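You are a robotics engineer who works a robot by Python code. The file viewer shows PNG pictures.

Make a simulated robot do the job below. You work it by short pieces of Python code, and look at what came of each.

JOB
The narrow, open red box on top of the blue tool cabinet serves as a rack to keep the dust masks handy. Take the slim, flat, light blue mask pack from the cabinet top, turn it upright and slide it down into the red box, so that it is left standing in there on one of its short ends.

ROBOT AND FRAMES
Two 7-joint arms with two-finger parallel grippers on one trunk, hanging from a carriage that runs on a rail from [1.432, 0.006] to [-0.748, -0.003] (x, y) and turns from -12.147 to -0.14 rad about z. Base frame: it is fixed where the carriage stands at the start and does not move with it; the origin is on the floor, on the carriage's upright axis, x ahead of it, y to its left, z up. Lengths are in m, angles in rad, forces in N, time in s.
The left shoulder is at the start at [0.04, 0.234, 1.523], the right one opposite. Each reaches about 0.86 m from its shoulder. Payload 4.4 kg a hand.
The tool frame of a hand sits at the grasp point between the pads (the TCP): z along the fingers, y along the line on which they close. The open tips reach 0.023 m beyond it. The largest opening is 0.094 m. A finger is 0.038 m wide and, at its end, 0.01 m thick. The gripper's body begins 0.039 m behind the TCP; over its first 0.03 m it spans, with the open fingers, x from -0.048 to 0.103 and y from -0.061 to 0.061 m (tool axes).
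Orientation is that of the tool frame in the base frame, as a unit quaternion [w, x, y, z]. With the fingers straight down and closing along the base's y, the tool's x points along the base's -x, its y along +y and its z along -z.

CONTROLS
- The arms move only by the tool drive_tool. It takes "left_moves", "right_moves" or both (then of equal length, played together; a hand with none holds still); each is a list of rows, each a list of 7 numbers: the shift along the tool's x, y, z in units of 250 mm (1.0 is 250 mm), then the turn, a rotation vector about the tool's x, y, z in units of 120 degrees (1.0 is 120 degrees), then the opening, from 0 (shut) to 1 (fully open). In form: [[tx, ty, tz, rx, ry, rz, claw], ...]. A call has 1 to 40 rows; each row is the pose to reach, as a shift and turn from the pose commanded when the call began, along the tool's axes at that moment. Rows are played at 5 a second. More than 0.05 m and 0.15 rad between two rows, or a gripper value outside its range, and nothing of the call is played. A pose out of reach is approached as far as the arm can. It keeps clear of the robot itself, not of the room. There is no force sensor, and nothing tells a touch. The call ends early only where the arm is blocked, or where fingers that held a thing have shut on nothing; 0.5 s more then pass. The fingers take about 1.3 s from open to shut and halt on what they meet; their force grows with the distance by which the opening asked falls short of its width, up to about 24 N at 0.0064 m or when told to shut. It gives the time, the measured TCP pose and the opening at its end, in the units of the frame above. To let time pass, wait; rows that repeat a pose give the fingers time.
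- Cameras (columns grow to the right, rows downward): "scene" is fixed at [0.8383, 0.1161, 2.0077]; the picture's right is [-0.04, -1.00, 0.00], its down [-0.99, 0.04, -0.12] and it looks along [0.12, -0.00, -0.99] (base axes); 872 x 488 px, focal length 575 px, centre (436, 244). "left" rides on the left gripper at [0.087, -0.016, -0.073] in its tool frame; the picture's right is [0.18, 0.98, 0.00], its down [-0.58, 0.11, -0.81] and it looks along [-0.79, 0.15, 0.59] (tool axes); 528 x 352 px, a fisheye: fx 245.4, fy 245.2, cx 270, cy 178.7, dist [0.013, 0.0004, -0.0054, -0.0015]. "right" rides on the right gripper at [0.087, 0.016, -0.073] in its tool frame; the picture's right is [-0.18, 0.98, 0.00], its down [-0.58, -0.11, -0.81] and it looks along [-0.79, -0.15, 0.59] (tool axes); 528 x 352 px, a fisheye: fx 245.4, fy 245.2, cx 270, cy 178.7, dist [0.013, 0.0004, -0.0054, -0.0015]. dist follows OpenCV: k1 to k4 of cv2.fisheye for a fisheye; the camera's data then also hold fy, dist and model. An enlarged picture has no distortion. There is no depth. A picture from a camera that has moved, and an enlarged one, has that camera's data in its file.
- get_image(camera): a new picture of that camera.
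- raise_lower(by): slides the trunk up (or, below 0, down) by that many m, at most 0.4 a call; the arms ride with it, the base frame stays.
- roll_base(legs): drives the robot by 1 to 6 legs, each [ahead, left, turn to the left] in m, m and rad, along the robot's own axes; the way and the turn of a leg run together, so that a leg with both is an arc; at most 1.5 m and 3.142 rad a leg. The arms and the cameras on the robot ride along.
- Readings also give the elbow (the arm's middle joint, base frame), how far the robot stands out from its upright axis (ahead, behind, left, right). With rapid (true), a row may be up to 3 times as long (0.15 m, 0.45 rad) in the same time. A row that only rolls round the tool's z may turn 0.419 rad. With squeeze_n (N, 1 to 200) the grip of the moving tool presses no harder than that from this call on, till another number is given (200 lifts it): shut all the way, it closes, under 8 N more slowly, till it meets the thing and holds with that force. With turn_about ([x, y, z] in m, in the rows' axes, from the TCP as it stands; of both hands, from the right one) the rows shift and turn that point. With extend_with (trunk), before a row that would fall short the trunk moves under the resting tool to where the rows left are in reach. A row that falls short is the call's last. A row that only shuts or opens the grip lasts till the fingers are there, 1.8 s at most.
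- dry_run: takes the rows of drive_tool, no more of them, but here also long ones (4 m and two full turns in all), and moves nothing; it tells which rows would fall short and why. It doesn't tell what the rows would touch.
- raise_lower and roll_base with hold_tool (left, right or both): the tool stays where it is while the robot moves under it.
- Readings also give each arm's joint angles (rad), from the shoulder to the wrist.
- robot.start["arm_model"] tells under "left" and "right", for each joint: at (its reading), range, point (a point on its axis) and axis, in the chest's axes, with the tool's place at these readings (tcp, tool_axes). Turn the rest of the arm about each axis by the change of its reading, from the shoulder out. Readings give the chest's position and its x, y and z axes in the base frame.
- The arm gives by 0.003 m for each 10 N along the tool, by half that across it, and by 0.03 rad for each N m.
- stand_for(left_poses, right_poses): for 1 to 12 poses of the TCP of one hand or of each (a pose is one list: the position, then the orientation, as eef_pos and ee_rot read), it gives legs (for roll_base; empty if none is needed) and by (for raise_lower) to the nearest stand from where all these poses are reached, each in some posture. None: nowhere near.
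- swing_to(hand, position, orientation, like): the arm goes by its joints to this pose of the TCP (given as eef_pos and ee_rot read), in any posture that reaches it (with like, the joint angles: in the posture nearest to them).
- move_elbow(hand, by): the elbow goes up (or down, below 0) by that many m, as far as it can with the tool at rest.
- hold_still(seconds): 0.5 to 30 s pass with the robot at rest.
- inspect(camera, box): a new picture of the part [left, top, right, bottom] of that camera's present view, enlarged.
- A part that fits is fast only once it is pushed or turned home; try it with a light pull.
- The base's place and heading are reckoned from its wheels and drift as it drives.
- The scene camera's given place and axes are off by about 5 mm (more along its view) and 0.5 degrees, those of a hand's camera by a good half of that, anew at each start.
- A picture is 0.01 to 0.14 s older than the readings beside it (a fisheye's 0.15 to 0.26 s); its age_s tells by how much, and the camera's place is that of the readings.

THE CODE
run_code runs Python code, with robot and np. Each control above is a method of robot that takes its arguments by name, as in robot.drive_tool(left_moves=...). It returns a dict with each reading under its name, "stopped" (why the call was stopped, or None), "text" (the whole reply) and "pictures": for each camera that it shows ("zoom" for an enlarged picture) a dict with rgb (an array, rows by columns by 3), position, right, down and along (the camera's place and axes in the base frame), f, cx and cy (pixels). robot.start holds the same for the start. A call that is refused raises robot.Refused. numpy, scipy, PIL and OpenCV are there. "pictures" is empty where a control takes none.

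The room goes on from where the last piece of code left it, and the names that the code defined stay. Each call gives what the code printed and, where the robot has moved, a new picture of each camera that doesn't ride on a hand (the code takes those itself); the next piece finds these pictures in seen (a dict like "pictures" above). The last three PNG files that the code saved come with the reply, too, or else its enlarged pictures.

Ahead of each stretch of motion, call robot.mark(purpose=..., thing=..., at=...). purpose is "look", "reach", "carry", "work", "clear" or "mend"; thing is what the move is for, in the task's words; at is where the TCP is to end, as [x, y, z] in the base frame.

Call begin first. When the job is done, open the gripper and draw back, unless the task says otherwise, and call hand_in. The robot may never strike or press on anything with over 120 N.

Request:
begin()

```text
The code runs in /workdir/runs/start0.
time: 0.0
left_eef_pos: [0.4909, 0.2735, 1.1285]
left_ee_rot: [0.0, 0.0, 1.0, 0.0]
left_grip_width: 0.0943
left_joint angles: [0.312, 0.185, -0.08, 1.707, 0.222, -2.002, 0.113]
left_elbow: [0.1801, 0.3007, 1.1805]
right_eef_pos: [0.6005, -0.1579, 1.2048]
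right_ee_rot: [0.001, -0.001, 1.0, 0.0]
right_grip_width: 0.0943
right_joint angles: [0.904, 0.36, -0.86, 1.349, 0.855, -1.785, 0.679]
right_elbow: [0.3355, -0.3447, 1.3161]
trunk travel left (down, up): [-0.66, 0.11]
robot x, y, heading: [0.0001, -0.0009, 0.002]
stands out: [0.655, 0.094, 0.36, 0.428]
chest position: [0.0001, 0.0006, 1.5219]
chest axes: [[1.0, 0.0, 0.0], [0.0, 1.0, 0.0], [0.0, 0.0, 1.0]]
at 0 s; pictures: scene
```

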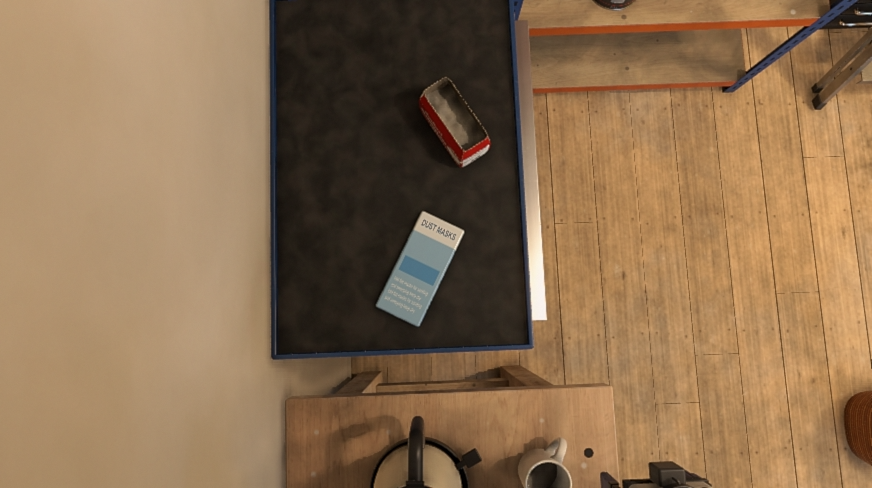

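```python
from PIL import Image
import json
s=robot.start
print(s.keys())
print(s['text'])
print(s['arm_model'])
P=s['pictures']['scene']
print({k:v for k,v in P.items() if k!='rgb'})
L=robot.get_image(camera='left');R=robot.get_image(camera='right')
print(L['text'])
for n,x in (('left',L),('right',R)):
    p=x['pictures'][n]; print({k:v for k,v in p.items() if k!='rgb'})
    Image.fromarray(p['rgb']).resize((1056,704)).save(n+'.png')
Z=robot.inspect(camera='scene',box=[350,60,530,340])
Image.fromarray(Z['pictures']['zoom']['rgb']).save('z.png')
print({k:v for k,v in Z['pictures']['zoom'].items() if k!='rgb'}, Z['pictures']['zoom']['rgb'].shape)
```

```text
dict_keys(['stopped', 'text', 'time', 'left_eef_pos', 'left_ee_rot', 'left_grip_width', 'left_joint angles', 'left_elbow', 'right_eef_pos', 'right_ee_rot', 'right_grip_width', 'right_joint angles', 'right_elbow', 'trunk travel left (down, up)', 'robot x, y, heading', 'stands out', 'chest position', 'chest axes', 'pictures', 'arm_model'])
time: 0.0
left_eef_pos: [0.4909, 0.2735, 1.1285]
left_ee_rot: [0.0, 0.0, 1.0, 0.0]
left_grip_width: 0.0943
left_joint angles: [0.312, 0.185, -0.08, 1.707, 0.222, -2.002, 0.113]
left_elbow: [0.1801, 0.3007, 1.1805]
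right_eef_pos: [0.6005, -0.1579, 1.2048]
right_ee_rot: [0.001, -0.001, 1.0, 0.0]
right_grip_width: 0.0943
right_joint angles: [0.904, 0.36, -0.86, 1.349, 0.855, -1.785, 0.679]
right_elbow: [0.3355, -0.3447, 1.3161]
trunk travel left (down, up): [-0.66, 0.11]
robot x, y, heading: [0.0001, -0.0009, 0.002]
stands out: [0.655, 0.094, 0.36, 0.428]
chest position: [0.0001, 0.0006, 1.5219]
chest axes: [[1.0, 0.0, 0.0], [0.0, 1.0, 0.0], [0.0, 0.0, 1.0]]
{'left': {'at': [0.31329, 0.185, -0.08011, 1.70746, 0.22078, -2.00189, 0.11345], 'range': [[-1.15192, 2.96706], [-0.40143, 2.56563], [-2.56563, 2.56563], [0.03491, 2.51327], [-2.86234, 2.86234], [-2.00713, 2.00713], [-3.00197, 3.00197]], 'point': [[0.04, 0.1614, 0.0], [0.04, 0.2343, 0.0], [0.074, 0.255, -0.105], [0.1832, 0.3008, -0.341], [0.2907, 0.2954, -0.3252], [0.4905, 0.2726, -0.2327], [0.4905, 0.2726, -0.2877]], 'axis': [[0.0, -1.0, 0.0], [0.9514, 0.0, 0.3081], [-0.3028, -0.1839, 0.9351], [-0.0196, -0.9798, -0.1991], [-0.9027, 0.1029, -0.4178], [-0.1133, -0.9936, -0.0001], [0.0001, -0.0001, 1.0]], 'slides': [False, False, False, False, False, False, False], 'tcp': [0.4905, 0.2727, -0.3947], 'tool_axes': [[-1.0, 0.0, 0.0001], [0.0, 1.0, 0.0001], [-0.0001, 0.0001, -1.0]]}, 'right': {'at': [0.90443, 0.35901, -0.85957, 1.34862, 0.85451, -1.78495, 0.67946], 'range': [[-1.15192, 2.96706], [-0.40143, 2.56563], [-2.56563, 2.56563], [0.03491, 2.51327], [-2.86234, 2.86234], [-2.00713, 2.00713], [-3.00197, 3.00197]], 'point': [[0.04, -0.1614, 0.0], [0.04, -0.2344, 0.0], [0.1227, -0.2738, -0.065], [0.3348, -0.3438, -0.2058], [0.4322, -0.2954, -0.2037], [0.6003, -0.1594, -0.1567], [0.6004, -0.1594, -0.2117]], 'axis': [[0.0, -1.0, 0.0], [-0.6181, 0.0, -0.7861], [0.736, -0.3514, -0.5787], [0.288, -0.6111, 0.7373], [0.7598, 0.6144, 0.2125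], [0.6287, -0.7776, 0.0004], [0.0003, -0.0003, -1.0]], 'slides': [False, False, False, False, False, False, False], 'tcp': [0.6004, -0.1594, -0.3187], 'tool_axes': [[-1.0, -0.0004, -0.0003], [-0.0004, 1.0, -0.0003], [0.0003, -0.0003, -1.0]]}}
{'position': array([0.8383, 0.1161, 2.0077]), 'right': array([-0.0372, -0.9993,  0.    ]), 'down': array([-0.9926,  0.037 , -0.1158]), 'along': array([ 0.1157, -0.0043, -0.9933]), 'f': 575.4, 'cx': 436.0, 'cy': 244.0, 'age_s': 0.101}
taken
{'position': array([0.4039, 0.2562, 1.2003]), 'right': array([-1.848e-01,  9.828e-01,  7.000e-04]), 'down': array([0.5806, 0.1086, 0.8069]), 'along': array([ 0.7929,  0.1495, -0.5907]), 'f': 245.4, 'cx': 270.0, 'cy': 178.7, 'fy': 245.2, 'dist': array([ 0.013 ,  0.0004, -0.0054, -0.0015]), 'model': 'fisheye', 'age_s': 0.205}
{'position': array([ 0.5118, -0.1426,  1.2772]), 'right': array([ 1.841e-01,  9.829e-01, -2.000e-04]), 'down': array([ 0.5812, -0.1087,  0.8065]), 'along': array([ 0.7926, -0.1486, -0.5913]), 'f': 245.4, 'cx': 270.0, 'cy': 178.7, 'fy': 245.2, 'dist': array([ 0.013 ,  0.0004, -0.0054, -0.0015]), 'model': 'fisheye', 'age_s': 0.175}
{'position': array([0.8383, 0.1161, 2.0077]), 'right': array([-0.0372, -0.9993,  0.    ]), 'down': array([-0.9926,  0.037 , -0.1158]), 'along': array([ 0.1157, -0.0043, -0.9933]), 'f': 1002.8, 'cx': 429.0, 'cy': 320.7, 'age_s': 0.101} (488, 872, 3)
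at 0 s; pictures: left.png, right.png, z.png
```

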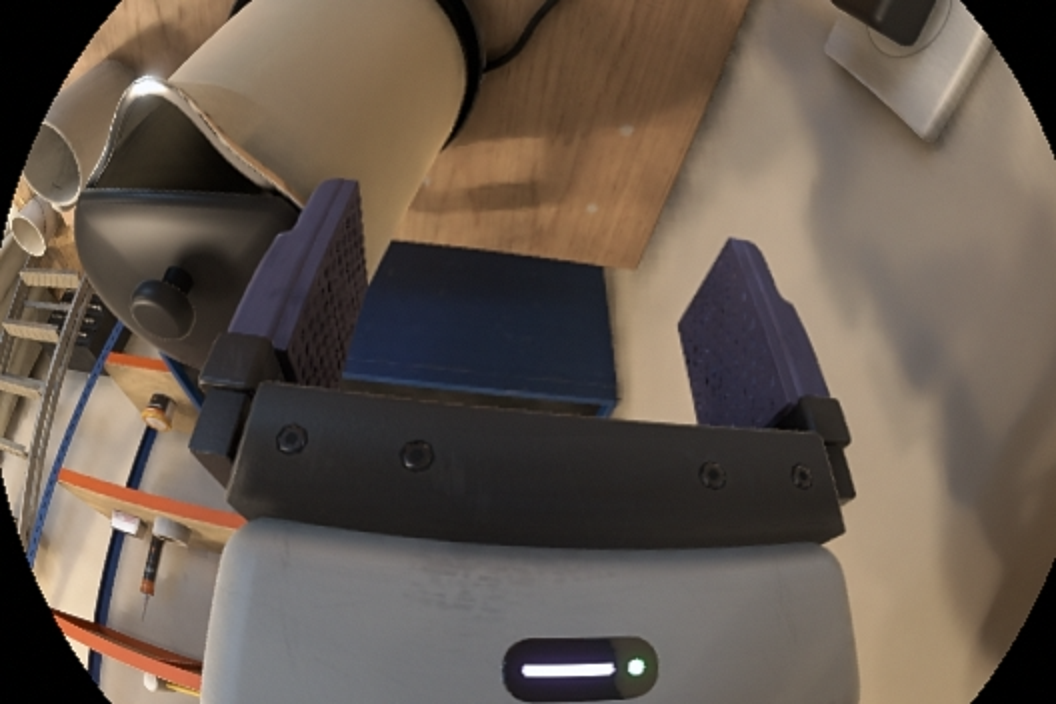

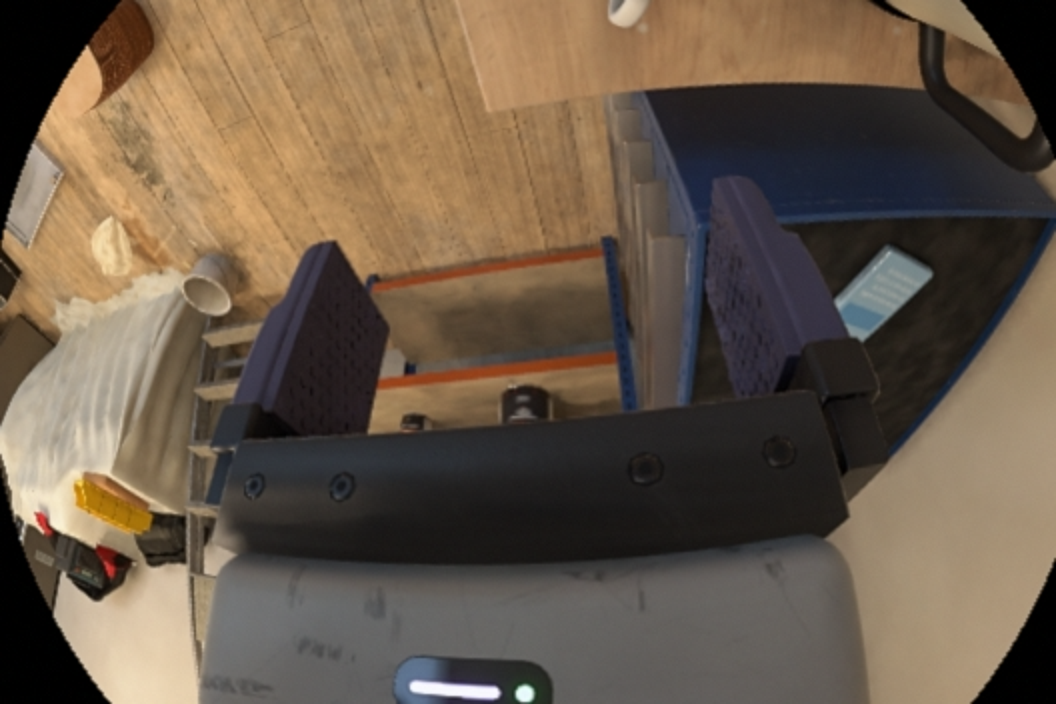

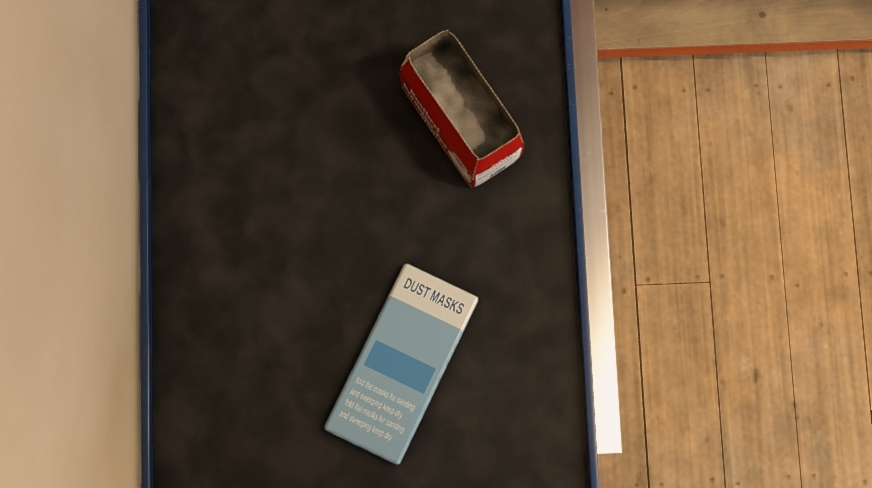

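```python
import cv2
def zoom(cam,box,name):
    Z=robot.inspect(camera=cam,box=box)['pictures']['zoom']
    Image.fromarray(Z['rgb']).save(name+'.png')
    print(name,Z['rgb'].shape,{k:v for k,v in Z.items() if k!='rgb'})
    return Z
Zp=zoom('scene',[365,205,475,335],'zp')
Zb=zoom('scene',[405,70,505,172],'zb')
Zr=zoom('right',[405,110,480,180],'zr')
```

```text
zp (488, 872, 3) {'position': array([0.8383, 0.1161, 2.0077]), 'right': array([-0.0372, -0.9993,  0.    ]), 'down': array([-0.9926,  0.037 , -0.1158]), 'along': array([ 0.1157, -0.0043, -0.9933]), 'f': 2159.9, 'cx': 496.1, 'cy': 146.4, 'age_s': 0.101}
zb (488, 872, 3) {'position': array([0.8383, 0.1161, 2.0077]), 'right': array([-0.0372, -0.9993,  0.    ]), 'down': array([-0.9926,  0.037 , -0.1158]), 'along': array([ 0.1157, -0.0043, -0.9933]), 'f': 2752.8, 'cx': 345.1, 'cy': 832.5, 'age_s': 0.101}
zr (528, 528, 3) {'position': array([ 0.5118, -0.1426,  1.2772]), 'right': array([ 1.841e-01,  9.829e-01, -2.000e-04]), 'down': array([ 0.5812, -0.1087,  0.8065]), 'along': array([ 0.7926, -0.1486, -0.5913]), 'f': 922.4, 'cx': -563.6, 'cy': 439.4, 'age_s': 0.175}
at 0 s; pictures: zp.png, zb.png, zr.png
```

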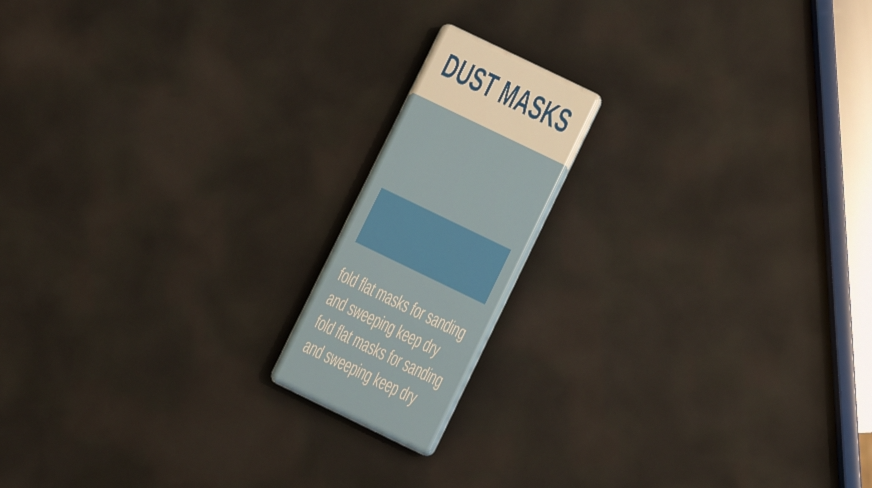

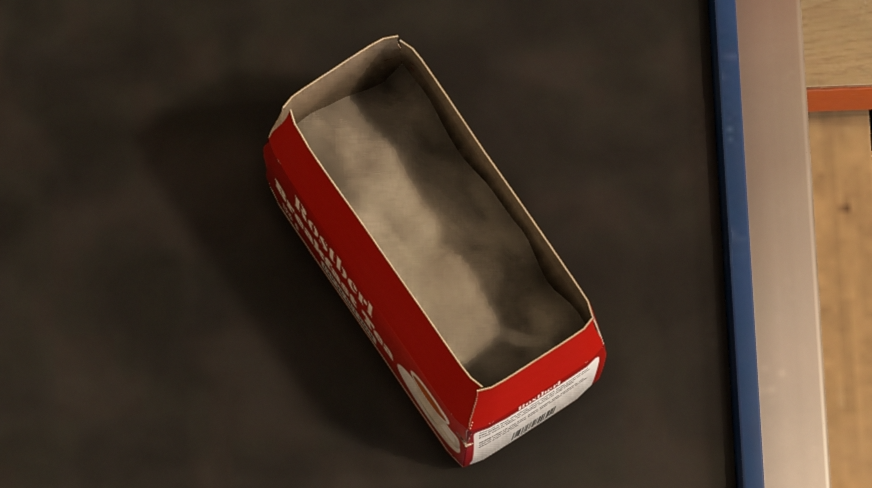

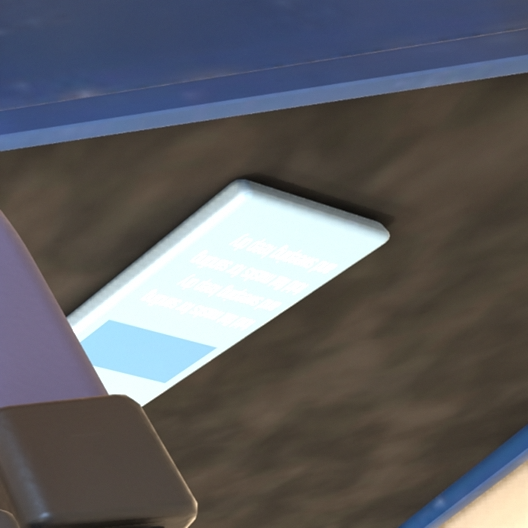

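```python
def ray(p,u,v):
    if p.get('model')=='fisheye':
        K=np.array([[p['f'],0,p['cx']],[0,p['fy'],p['cy']],[0,0,1]])
        x,y=cv2.fisheye.undistortPoints(np.array([[[u,v]]],float),K,np.array(p['dist']))[0,0]
    else:
        x=(u-p['cx'])/p['f'];y=(v-p['cy'])/p['f']
    d=np.array(p['along'])+x*np.array(p['right'])+y*np.array(p['down'])
    return np.array(p['position']),d/np.linalg.norm(d)
def tri(*rs):
    A=np.zeros((3,3));b=np.zeros(3)
    for o,d in rs:
        M=np.eye(3)-np.outer(d,d);A+=M;b+=M@o
    X=np.linalg.solve(A,b)
    return X,[float(np.linalg.norm(np.cross(X-o,d))) for o,d in rs]
def onz(p,u,v,z):
    o,d=ray(p,u,v);return o+d*(z-o[2])/d[2]
np.set_printoptions(precision=4,suppress=True)
for a,b in (((110,321),(486,304)),((216,348),(356,241)),((165,382),(381,188)),((243,183),(430,455)),((388,235),(272,378))):
    print(tri(ray(Zr,*a),ray(Zp,*b)))
Pr=R['pictures']['right'];Pl=L['pictures']['left']
print('cab corner',tri(ray(Pr,696/2,222/2),ray(P,533,349)),tri(ray(Pr,1052/2,213/2),ray(P,272,359)))
print('table corner',tri(ray(Pr,488/2,111/2),ray(P,612,384)),tri(ray(Pl,637/2,268/2),ray(P,286,397)))
```

```text
(array([0.8851, 0.1167, 0.9713]), [0.0032099850632225355, 0.0032099850632224575])
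(array([0.9181, 0.1779, 0.9693]), [0.003516628973214845, 0.003516628973214901])
(array([0.9432, 0.1651, 0.9688]), [0.003446192882112305, 0.003446192882112268])
(array([0.8149, 0.146 , 0.9627]), [0.003667843220642217, 0.0036678432206421236])
(array([0.8546, 0.2203, 0.9657]), [0.003961612266784624, 0.003961612266784415])
cab corner (array([ 0.7665, -0.0583,  0.9665]), [0.004324098445300118, 0.004324098445299972]) (array([0.7727, 0.4082, 0.9535]), [0.010960104113345765, 0.010960104113345503])
table corner (array([ 0.6865, -0.2193,  0.8759]), [0.0019152846004883268, 0.0019152846004881774]) (array([0.6864, 0.4047, 0.8771]), [0.005058356048386797, 0.005058356048386601])
at 0 s; pictures: none, as the robot has not moved
```

```python
C=[onz(Zp,*c,0.965) for c in ((444,21),(604,94),(433,459),(269,380))]
for c in C: print(c)
print([np.linalg.norm(C[i]-C[(i+1)%4]) for i in range(4)], np.mean(C,0))
ax=(C[0]+C[1]-C[2]-C[3]);print(np.degrees(np.arctan2(ax[1],ax[0])))
for z in (1.0,1.03,1.06):
    B=[onz(Zb,*c,z) for c in ((288,107),(400,37),(593,318),(482,388))]
    print(z,B,[np.linalg.norm(B[i]-B[(i+1)%4]) for i in range(4)])
print(onz(Zb,465,467,0.955),onz(Zb,268,180,0.955),onz(Zb,598,378,0.955))
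for c in ((533,349),(272,359),(270,0),(515,0)): print(onz(P,*c,0.965))
Zw=zoom('scene',[250,0,600,488],'zw')
Zw=zoom('scene',[436,0,872,244],'zw2')
```

```text
[1.0224 0.1348 0.965 ]
[0.9835 0.0581 0.965 ]
[0.8106 0.1473 0.965 ]
[0.851  0.2247 0.965 ]
[np.float64(0.08600729119115005), np.float64(0.19460496864120783), np.float64(0.0873194882347785), np.float64(0.19359579596898627)] [0.9169 0.1412 0.965 ]
-27.49207319649509
1.0 [array([1.234 , 0.1231, 1.    ]), array([1.2601, 0.0794, 1.    ]), array([1.1472, 0.0111, 1.    ]), array([1.1217, 0.0541, 1.    ])] [np.float64(0.050871337867477086), np.float64(0.13196556861911699), np.float64(0.04994168361541892), np.float64(0.1317792317030022)]
1.03 [array([1.2222, 0.1229, 1.03  ]), array([1.2476, 0.0805, 1.03  ]), array([1.138 , 0.0143, 1.03  ]), array([1.1133, 0.0559, 1.03  ])] [np.float64(0.04935685921706097), np.float64(0.128036852673326), np.float64(0.04845488148337313), np.float64(0.12785606314977205)]
1.06 [array([1.2104, 0.1227, 1.06  ]), array([1.235 , 0.0816, 1.06  ]), array([1.1288, 0.0174, 1.06  ]), array([1.1049, 0.0578, 1.06  ])] [np.float64(0.04784238056664486), np.float64(0.12410813672753526), np.float64(0.04696807935132724), np.float64(0.12393289459654193)]
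[1.103  0.0593 0.955 ] [1.222  0.1324 0.955 ] [1.1367 0.0056 0.955 ]
[ 0.7646 -0.0545  0.965 ]
[0.7644 0.4115 0.965 ]
[1.4428 0.4124 0.965 ]
[ 1.4253 -0.0575  0.965 ]
zw (488, 872, 3) {'position': array([0.8383, 0.1161, 2.0077]), 'right': array([-0.0372, -0.9993,  0.    ]), 'down': array([-0.9926,  0.037 , -0.1158]), 'along': array([ 0.1157, -0.0043, -0.9933]), 'f': 575.4, 'cx': 436.0, 'cy': 244.0, 'age_s': 0.101}
zw2 (488, 872, 3) {'position': array([0.8383, 0.1161, 2.0077]), 'right': array([-0.0372, -0.9993,  0.    ]), 'down': array([-0.9926,  0.037 , -0.1158]), 'along': array([ 0.1157, -0.0043, -0.9933]), 'f': 1150.8, 'cx': 0.0, 'cy': 488.0, 'age_s': 0.101}
at 0 s; pictures: zw.png, zw2.png
```

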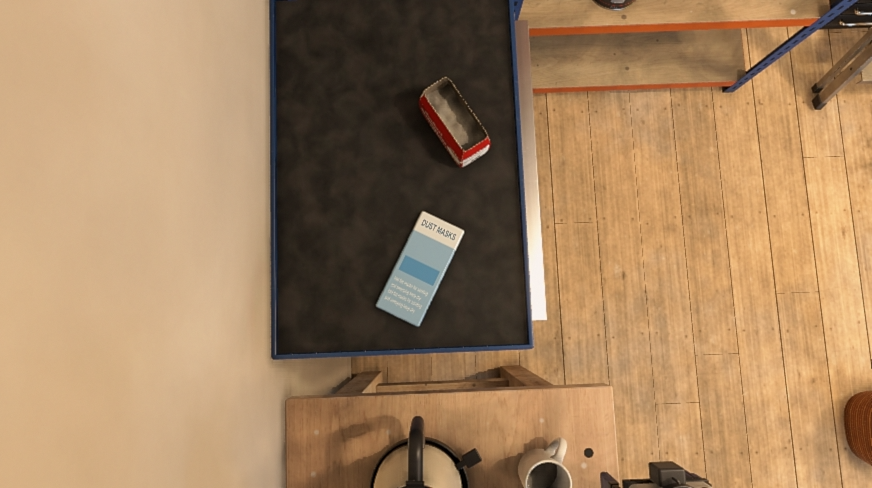

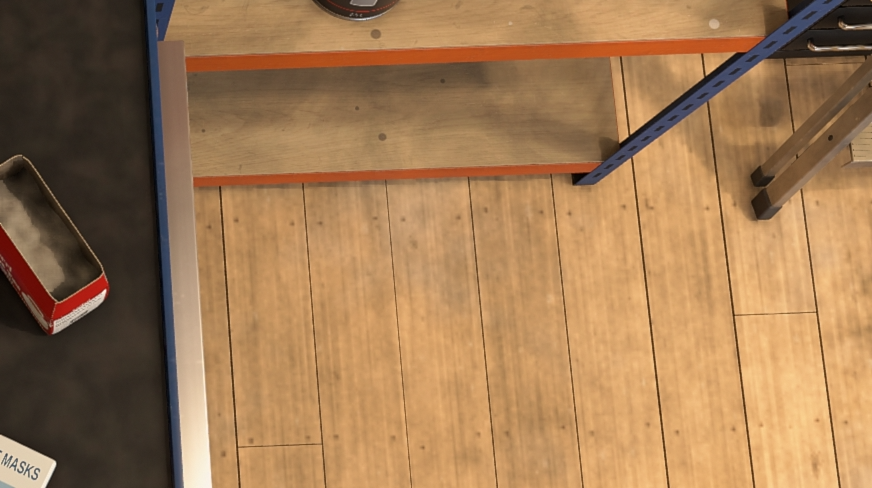

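```python
from scipy.spatial.transform import Rotation as Ro, Slerp
def q2R(q): return Ro.from_quat([q[1],q[2],q[3],q[0]]).as_matrix()
def R2q(R):
    q=Ro.from_matrix(R).as_quat();return [float(q[3]),float(q[0]),float(q[1]),float(q[2])]
Rl=q2R(s['left_ee_rot']);pl=np.array(s['left_eef_pos'])
def tool_on_y(p,u,v,y,R,t):
    o,d=ray(p,u,v);o=R.T@(o-t);d=R.T@d
    return o+d*(y-o[1])/d[1]
for u,v,y in ((729,238,.047),(679,325,.047),(697,422,.047),(785,410,.047),(358,181,-.047),(367,283,-.047),(340,385,-.047),(290,350,-.047)):
    print(tool_on_y(Pl,u/2,v/2,y,Rl,pl))
z1=zoom('left',[320,100,440,230],'f1')
z2=zoom('right',[90,100,220,230],'f2')
z3=zoom('scene',[270,330,630,488],'k')
```

```text
[0.0181 0.047  0.026 ]
[-0.0181  0.047   0.0251]
[-0.0191  0.047  -0.009 ]
[ 0.017   0.047  -0.0262]
[ 0.0221 -0.047   0.0205]
[-0.0116 -0.047   0.0205]
[-0.0136 -0.047  -0.0116]
[ 0.0211 -0.047  -0.0268]
f1 (528, 528, 3) {'position': array([0.4039, 0.2562, 1.2003]), 'right': array([-0.1848,  0.9828,  0.0007]), 'down': array([0.5806, 0.1086, 0.8069]), 'along': array([ 0.7929,  0.1495, -0.5907]), 'f': 807.5, 'cx': -167.0, 'cy': 322.4, 'age_s': 0.205}
f2 (528, 528, 3) {'position': array([ 0.5118, -0.1426,  1.2772]), 'right': array([ 0.1841,  0.9829, -0.0002]), 'down': array([ 0.5812, -0.1087,  0.8065]), 'along': array([ 0.7926, -0.1486, -0.5913]), 'f': 725.3, 'cx': 677.6, 'cy': 318.0, 'age_s': 0.175}
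k (488, 872, 3) {'position': array([0.8383, 0.1161, 2.0077]), 'right': array([-0.0372, -0.9993,  0.    ]), 'down': array([-0.9926,  0.037 , -0.1158]), 'along': array([ 0.1157, -0.0043, -0.9933]), 'f': 1393.7, 'cx': 402.1, 'cy': -103.0, 'age_s': 0.101}
at 0 s; pictures: f1.png, f2.png, k.png
```

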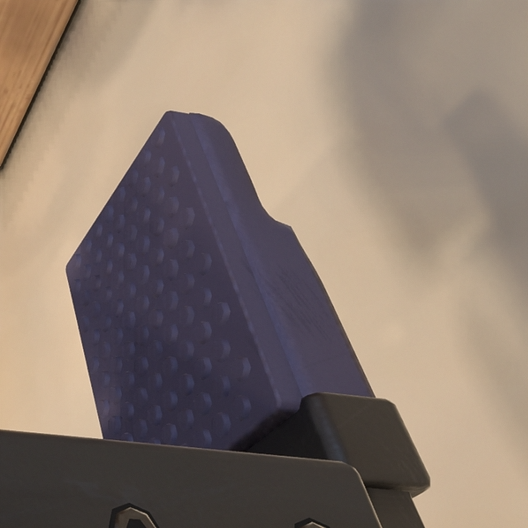

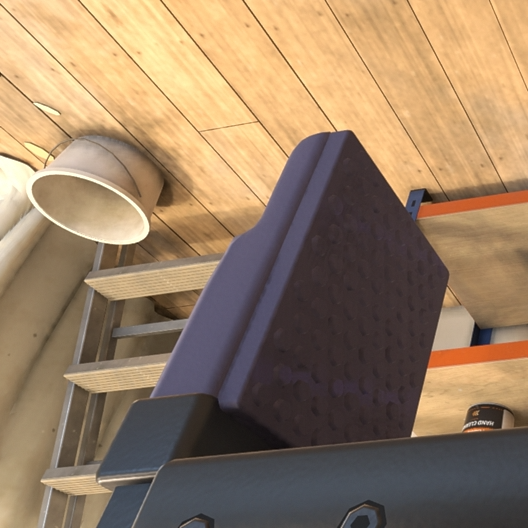

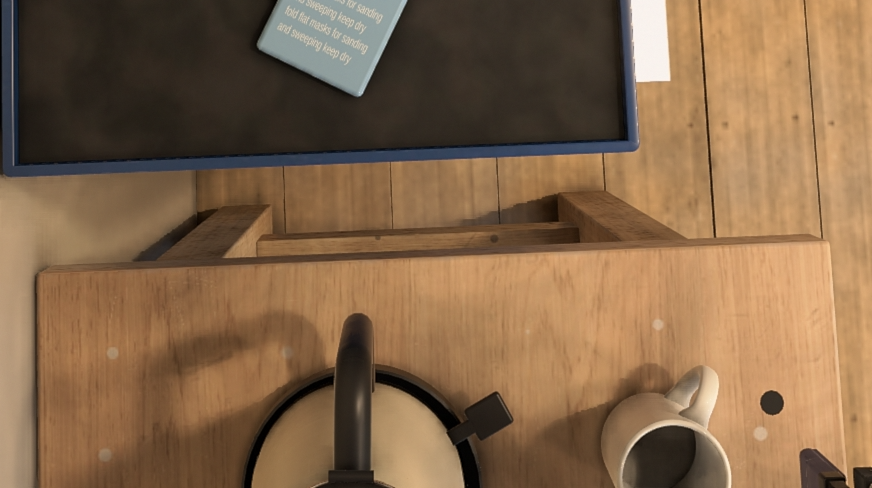

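```python
print('wall/floor',onz(z3,197,200,0.0))
print('kettle base',onz(z3,243,487,0.89),onz(z3,482,487,0.89),onz(z3,360,365,0.89))
print('handle',tri(ray(Pr,1030/2,160/2),ray(z3,357,325)))
for nm,(u,v) in dict(knob=(163,308),spout=(150,80),lidL=(78,200),lidR=(300,208),sock=(930,140),plug=(900,40)).items():
    o,d=ray(Pl,u/2,v/2);print(nm,d,[o+d*(y-o[1])/d[1] for y in ((0.15,0.2) if d[1]<0 else (0.42,))])
AM=s['arm_model']
def fk(q,arm='left'):
    m=AM[arm];T=np.eye(4);pts=[]
    for i in range(7):
        p=np.array(m['point'][i]);a=np.array(m['axis'][i]);a=a/np.linalg.norm(a)
        pts.append(T[:3,:3]@p+T[:3,3])
        Rm=Ro.from_rotvec(a*(q[i]-m['at'][i])).as_matrix()
        Ti=np.eye(4);Ti[:3,:3]=Rm;Ti[:3,3]=p-Rm@p;T=T@Ti
    return T[:3,:3]@np.array(m['tcp'])+T[:3,3],T[:3,:3]@np.array(m['tool_axes']).T,pts
from scipy.optimize import least_squares
def ik(p,Rm,q0,chest,ey=None,arm='left'):
    lo,hi=np.array(AM[arm]['range']).T
    def f(q):
        pp,RR,pts=fk(q,arm)
        e=[*(pp+chest-p)*10,*Ro.from_matrix(RR@Rm.T).as_rotvec()*2,*(q-q0)*0.02]
        if ey is not None:e.append((pts[3][1]-ey)*1)
        return e
    r=least_squares(f,np.clip(q0,lo+1e-3,hi-1e-3),bounds=(lo,hi));return r.x,np.linalg.norm(r.fun[:6]),fk(r.x,arm)[2][3]+chest
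def ori(yaw,pitch):
    # yaw deg; pitch 0 = fingers down, 90 = fingers level along yaw
    return (Ro.from_euler('z',yaw,degrees=True)*Ro.from_euler('y',-pitch,degrees=True)).as_matrix()@np.diag([-1,1,-1.])
for bx in (0.5,0.55):
  q=np.array(AM['left']['at']);ch=np.array([bx,0,1.522]);print(bx)
  for p,y,pi in (((0.98,0.108,1.04),-27.5,0),((0.98,0.108,0.978),-27.5,0),((0.98,0.108,1.06),-27.5,0),((1.04,0.1,1.16),-40,30),((1.1,0.09,1.24),-52,60),((1.166,0.083,1.25),-58.4,90),((1.166,0.083,1.125),-58.4,90),((1.13,0.14,1.14),-58.4,90)):
    q,e,el=ik(np.array(p),ori(y,pi),q,ch);print(q.round(2),round(e,4),el.round(3))
```

```text
wall/floor [0.6518 0.4134 0.    ]
kettle base [0.5163 0.2506 0.89  ] [0.5095 0.0669 0.89  ] [0.6039 0.1576 0.89  ]
handle (array([0.6556, 0.1577, 1.0566]), [0.01017086915870465, 0.010170869158704826])
knob [ 0.6444 -0.5806 -0.4977] [array([0.5218, 0.15  , 1.1093]), array([0.4663, 0.2   , 1.1521])]
spout [ 0.2957 -0.6271 -0.7207] [array([0.454 , 0.15  , 1.0782]), array([0.4304, 0.2   , 1.1357])]
lidL [ 0.426  -0.7236 -0.5431] [array([0.4664, 0.15  , 1.1206]), array([0.437 , 0.2   , 1.1581])]
lidR [ 0.5844 -0.3584 -0.728 ] [array([0.5771, 0.15  , 0.9846]), array([0.4955, 0.2   , 1.0861])]
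sock [ 0.1419  0.7251 -0.6739] [array([0.436 , 0.42  , 1.0481])]
plug [ 0.0156  0.6335 -0.7736] [array([0.4079, 0.42  , 1.0003])]
0.5
[ 0.3   0.03 -0.41  1.49  0.15 -1.75 -0.07] 0.0001 [0.679 0.234 1.173]
[ 0.3   0.02 -0.42  1.3   0.14 -1.57 -0.08] 0.0001 [0.678 0.229 1.173]
[ 0.31  0.03 -0.4   1.54  0.15 -1.81 -0.06] 0.0001 [0.682 0.234 1.174]
[ 0.34  0.08 -0.32  1.75  0.36 -1.54 -0.29] 0.0001 [0.692 0.256 1.179]
[ 0.41  0.06 -0.15  1.68  0.78 -1.24 -0.66] 0.0002 [0.718 0.251 1.191]
[ 0.53 -0.11  0.12  1.25  1.32 -1.11 -1.35] 0.0005 [0.756 0.199 1.217]
[ 0.58 -0.11  0.23  0.78  1.46 -1.12 -1.82] 0.0004 [0.771 0.201 1.228]
[ 0.44 -0.05  0.24  1.07  1.46 -1.2  -1.66] 0.0001 [0.728 0.224 1.197]
0.55
[ 0.18  0.07 -0.44  1.66  0.14 -1.8  -0.03] 0.0001 [0.687 0.246 1.159]
[ 0.17  0.06 -0.45  1.48  0.13 -1.61 -0.04] 0.0001 [0.683 0.243 1.158]
[ 0.19  0.07 -0.43  1.71  0.15 -1.86 -0.02] 0.0001 [0.69  0.246 1.16 ]
[ 0.23  0.12 -0.35  1.92  0.35 -1.58 -0.24] 0.0001 [0.704 0.268 1.165]
[ 0.3   0.1  -0.19  1.86  0.77 -1.25 -0.58] 0.0002 [0.729 0.266 1.174]
[ 0.39 -0.08  0.06  1.47  1.32 -1.1  -1.25] 0.0004 [0.76  0.207 1.188]
[ 0.39 -0.11  0.15  1.09  1.47 -1.1  -1.69] 0.0003 [0.761 0.2   1.189]
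[ 0.28 -0.03  0.18  1.3   1.49 -1.18 -1.57] 0.0001 [0.723 0.228 1.171]
at 0 s; pictures: none, as the robot has not moved
```

```python
robot.mark(purpose='reach',thing='light blue mask pack',at=[0.98,0.108,0.98])
r=robot.roll_base(legs=[[0.53,0,0]])
print(r['text'])
def grab(cam,name=None,sc=2):
    p=robot.get_image(camera=cam)['pictures'][cam]
    im=Image.fromarray(p['rgb']);im.resize((im.width*sc,im.height*sc),Image.LANCZOS).save((name or cam)+'.png');return p
Pl1=grab('left');Pr1=grab('right')
```

```text
time: 3.2
left_eef_pos: [1.0202, 0.2765, 1.1282]
left_ee_rot: [0.0, -0.001, 1.0, 0.0]
left_grip_width: 0.0943
left_joint angles: [0.312, 0.185, -0.08, 1.707, 0.222, -2.002, 0.113]
left_elbow: [0.7135, 0.3053, 1.1814]
right_eef_pos: [1.1312, -0.155, 1.2049]
right_ee_rot: [0.0, -0.001, 1.0, 0.0]
right_grip_width: 0.0943
right_joint angles: [0.904, 0.36, -0.86, 1.349, 0.855, -1.785, 0.679]
right_elbow: [0.864, -0.3407, 1.3195]
trunk travel left (down, up): [-0.66, 0.11]
robot x, y, heading: [0.5284, 0.0033, 0.001]
stands out: [0.655, 0.094, 0.36, 0.428]
chest position: [0.53, 0.0025, 1.5232]
chest axes: [[1.0, 0.0023, 0.0], [-0.0023, 1.0, -0.0001], [0.0, 0.0001, 1.0]]
at 3 s; pictures: scene, left.png, right.png
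```

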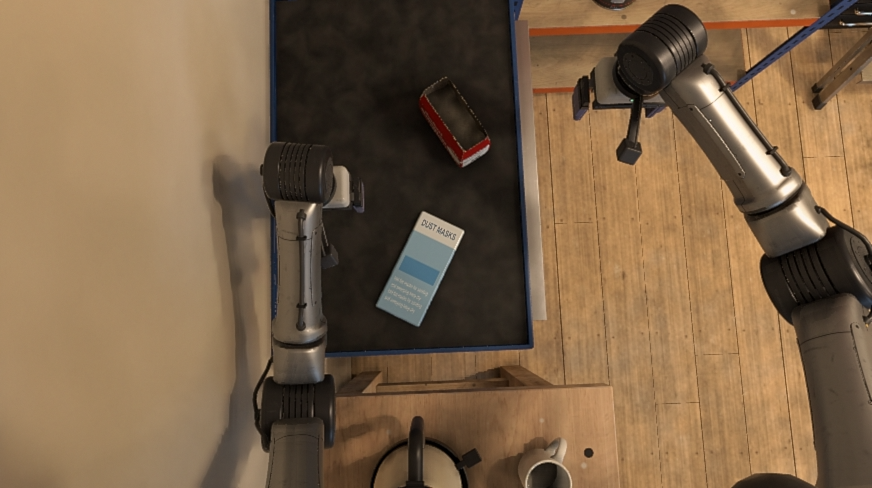

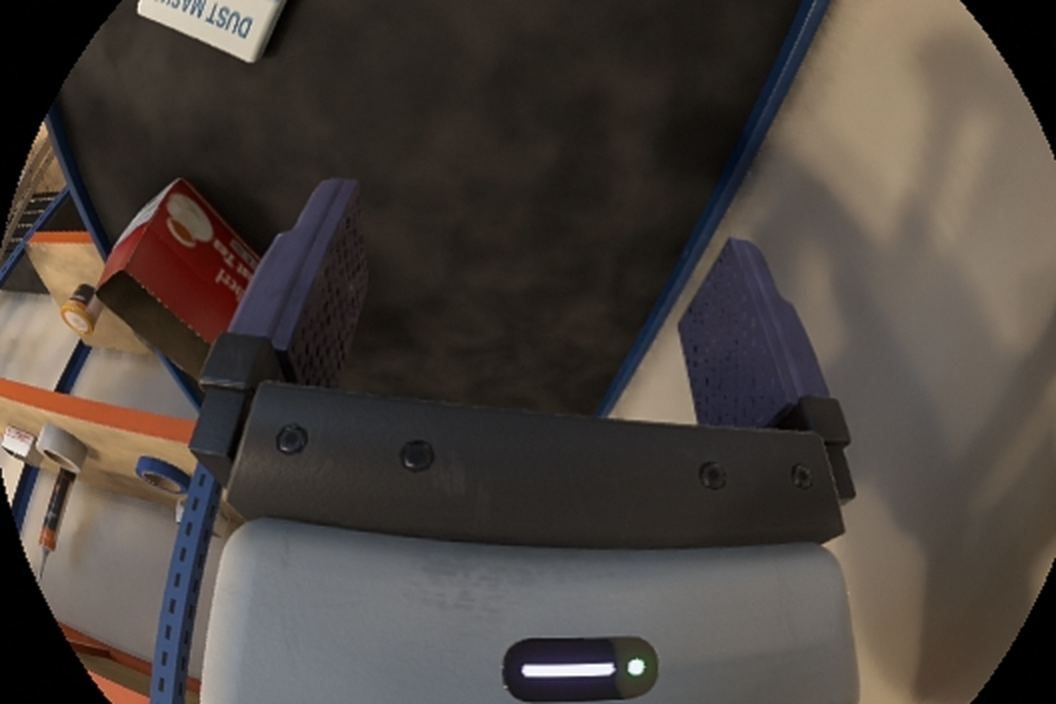

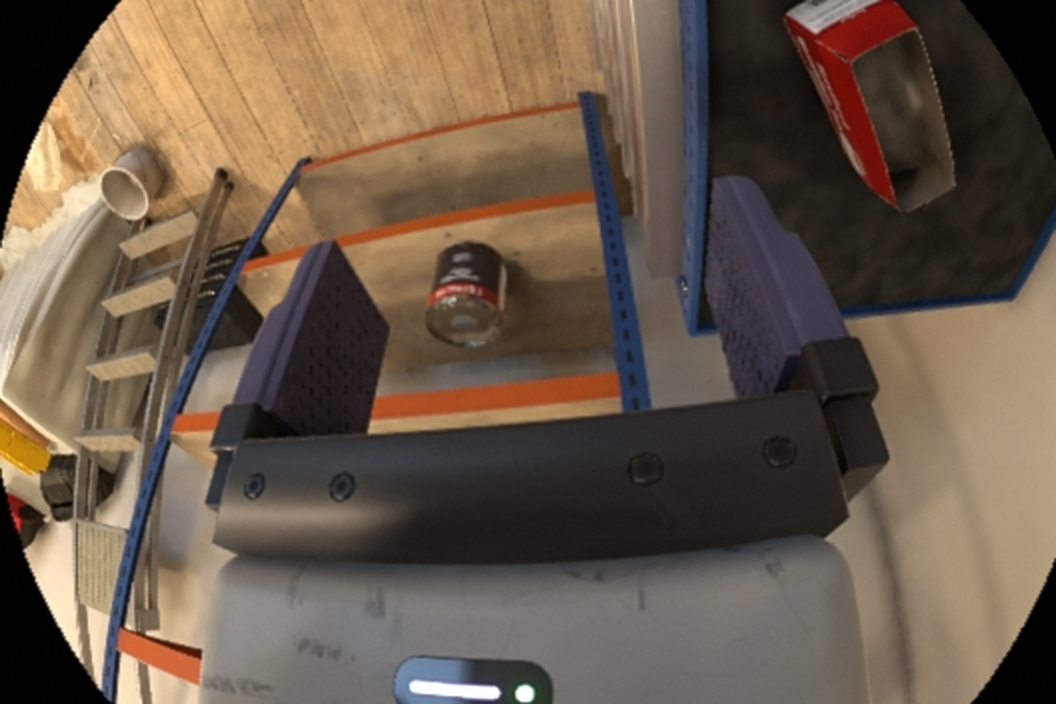

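```python
Lp1=zoom('left',[65,0,150,50],'a')
Lb1=zoom('left',[40,80,145,195],'b')
Rb1=zoom('right',[380,0,490,110],'c')
```

```text
a (528, 528, 3) {'position': array([0.9334, 0.2595, 1.2013]), 'right': array([-0.186 ,  0.9826,  0.0003]), 'down': array([0.5819, 0.1099, 0.8058]), 'along': array([ 0.7917,  0.15  , -0.5922]), 'f': 580.7, 'cx': 870.2, 'cy': 827.2, 'age_s': 0.211}
b (528, 528, 3) {'position': array([0.9334, 0.2595, 1.2013]), 'right': array([-0.186 ,  0.9826,  0.0003]), 'down': array([0.5819, 0.1099, 0.8058]), 'along': array([ 0.7917,  0.15  , -0.5922]), 'f': 575.0, 'cx': 848.2, 'cy': 418.5, 'age_s': 0.211}
c (528, 528, 3) {'position': array([ 1.0425, -0.1396,  1.2771]), 'right': array([0.1811, 0.9835, 0.0007]), 'down': array([ 0.5821, -0.1078,  0.8059]), 'along': array([ 0.7927, -0.1455, -0.592 ]), 'f': 287.6, 'cx': -88.9, 'cy': 616.5, 'age_s': 0.181}
at 3 s; pictures: a.png, b.png, c.png
```

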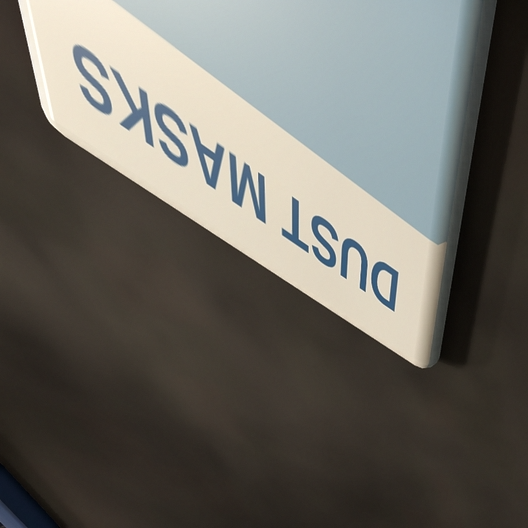

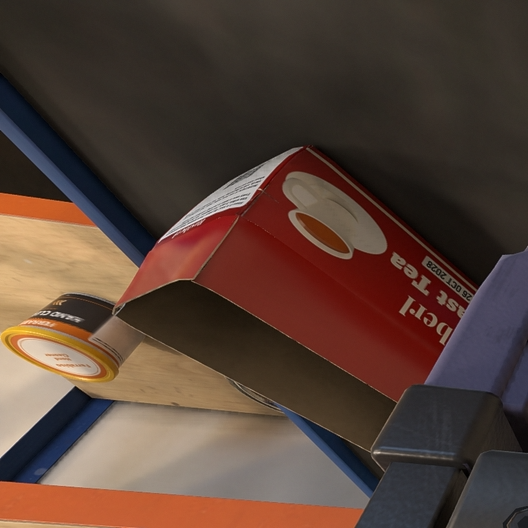

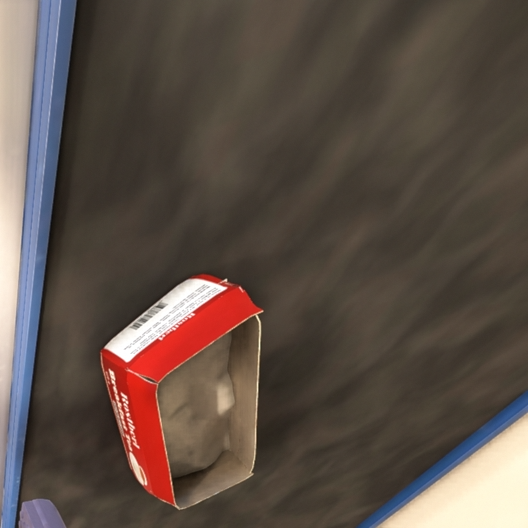

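```python
print('NL',tri(ray(Zb,482,388),ray(Lb1,194,280),ray(Rb1,263,311)),tri(ray(Lb1,194,280),ray(Rb1,263,311)))
print('NR',tri(ray(Zb,593,318),ray(Lb1,114,312),ray(Rb1,158,383)),tri(ray(Lb1,114,312),ray(Rb1,158,383)))
print('FR',tri(ray(Zb,400,37),ray(Rb1,178,508)))
print('FL',tri(ray(Zb,290,109),ray(Rb1,254,474)))
print('bot',tri(ray(Zb,465,467),ray(Lb1,307,146)))
print('D',tri(ray(Zp,451,54),ray(Lp1,395,311)))
print('hdr',tri(ray(Zp,413,94),ray(Lp1,438,243)))
Zp2=zoom('scene',[405,205,470,255],'a')
Zb2=zoom('scene',[415,75,495,168],'b')
Rb2=zoom('right',[420,10,480,105],'c')
for n,Z in (('b',Zb2),('c',Rb2)):
    im=(255*(Z['rgb']/255.)**0.6).astype(np.uint8);Image.fromarray(im).resize((im.shape[1]*2,im.shape[0]*2),Image.LANCZOS).save(n+'.png')
```

```text
NL (array([1.1098, 0.0554, 1.0387]), [0.0014391609684180746, 0.0013201709176361956, 0.0023540886843325007]) (array([1.1093, 0.0546, 1.0389]), [0.0017311945197668183, 0.001731194519766599])
NR (array([1.1351, 0.0134, 1.0376]), [0.0017563305532202278, 0.0011872127754665835, 0.0017691362992789973]) (array([1.1349, 0.0121, 1.0379]), [0.0010641163570274319, 0.0010641163570272603])
FR (array([1.2457, 0.0809, 1.0327]), [0.0007526394714456672, 0.0007526394714460394])
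FL (array([1.2179, 0.1223, 1.0371]), [0.0007483557161330663, 0.0007483557161329843])
bot (array([1.1002, 0.0599, 0.9661]), [1.5622627602852397e-06, 1.562262760231382e-06])
D (array([1.0046, 0.132 , 0.9796]), [0.0010316769016488977, 0.0010316769016485016])
hdr (array([0.986 , 0.1508, 0.9813]), [0.001413233375860912, 0.0014132333758607248])
a (488, 872, 3) {'position': array([0.8383, 0.1161, 2.0077]), 'right': array([-0.0372, -0.9993,  0.    ]), 'down': array([-0.9926,  0.037 , -0.1158]), 'along': array([ 0.1157, -0.0043, -0.9933]), 'f': 5615.8, 'cx': 421.4, 'cy': 380.6, 'age_s': 0.074}
b (488, 872, 3) {'position': array([0.8383, 0.1161, 2.0077]), 'right': array([-0.0372, -0.9993,  0.    ]), 'down': array([-0.9926,  0.037 , -0.1158]), 'along': array([ 0.1157, -0.0043, -0.9933]), 'f': 3019.2, 'cx': 336.3, 'cy': 886.8, 'age_s': 0.074}
c (528, 528, 3) {'position': array([ 1.0425, -0.1396,  1.2771]), 'right': array([0.1811, 0.9835, 0.0007]), 'down': array([ 0.5821, -0.1078,  0.8059]), 'along': array([ 0.7927, -0.1455, -0.592 ]), 'f': 615.5, 'cx': -422.7, 'cy': 746.5, 'age_s': 0.181}
at 3 s; pictures: a.png, b.png, c.png
```

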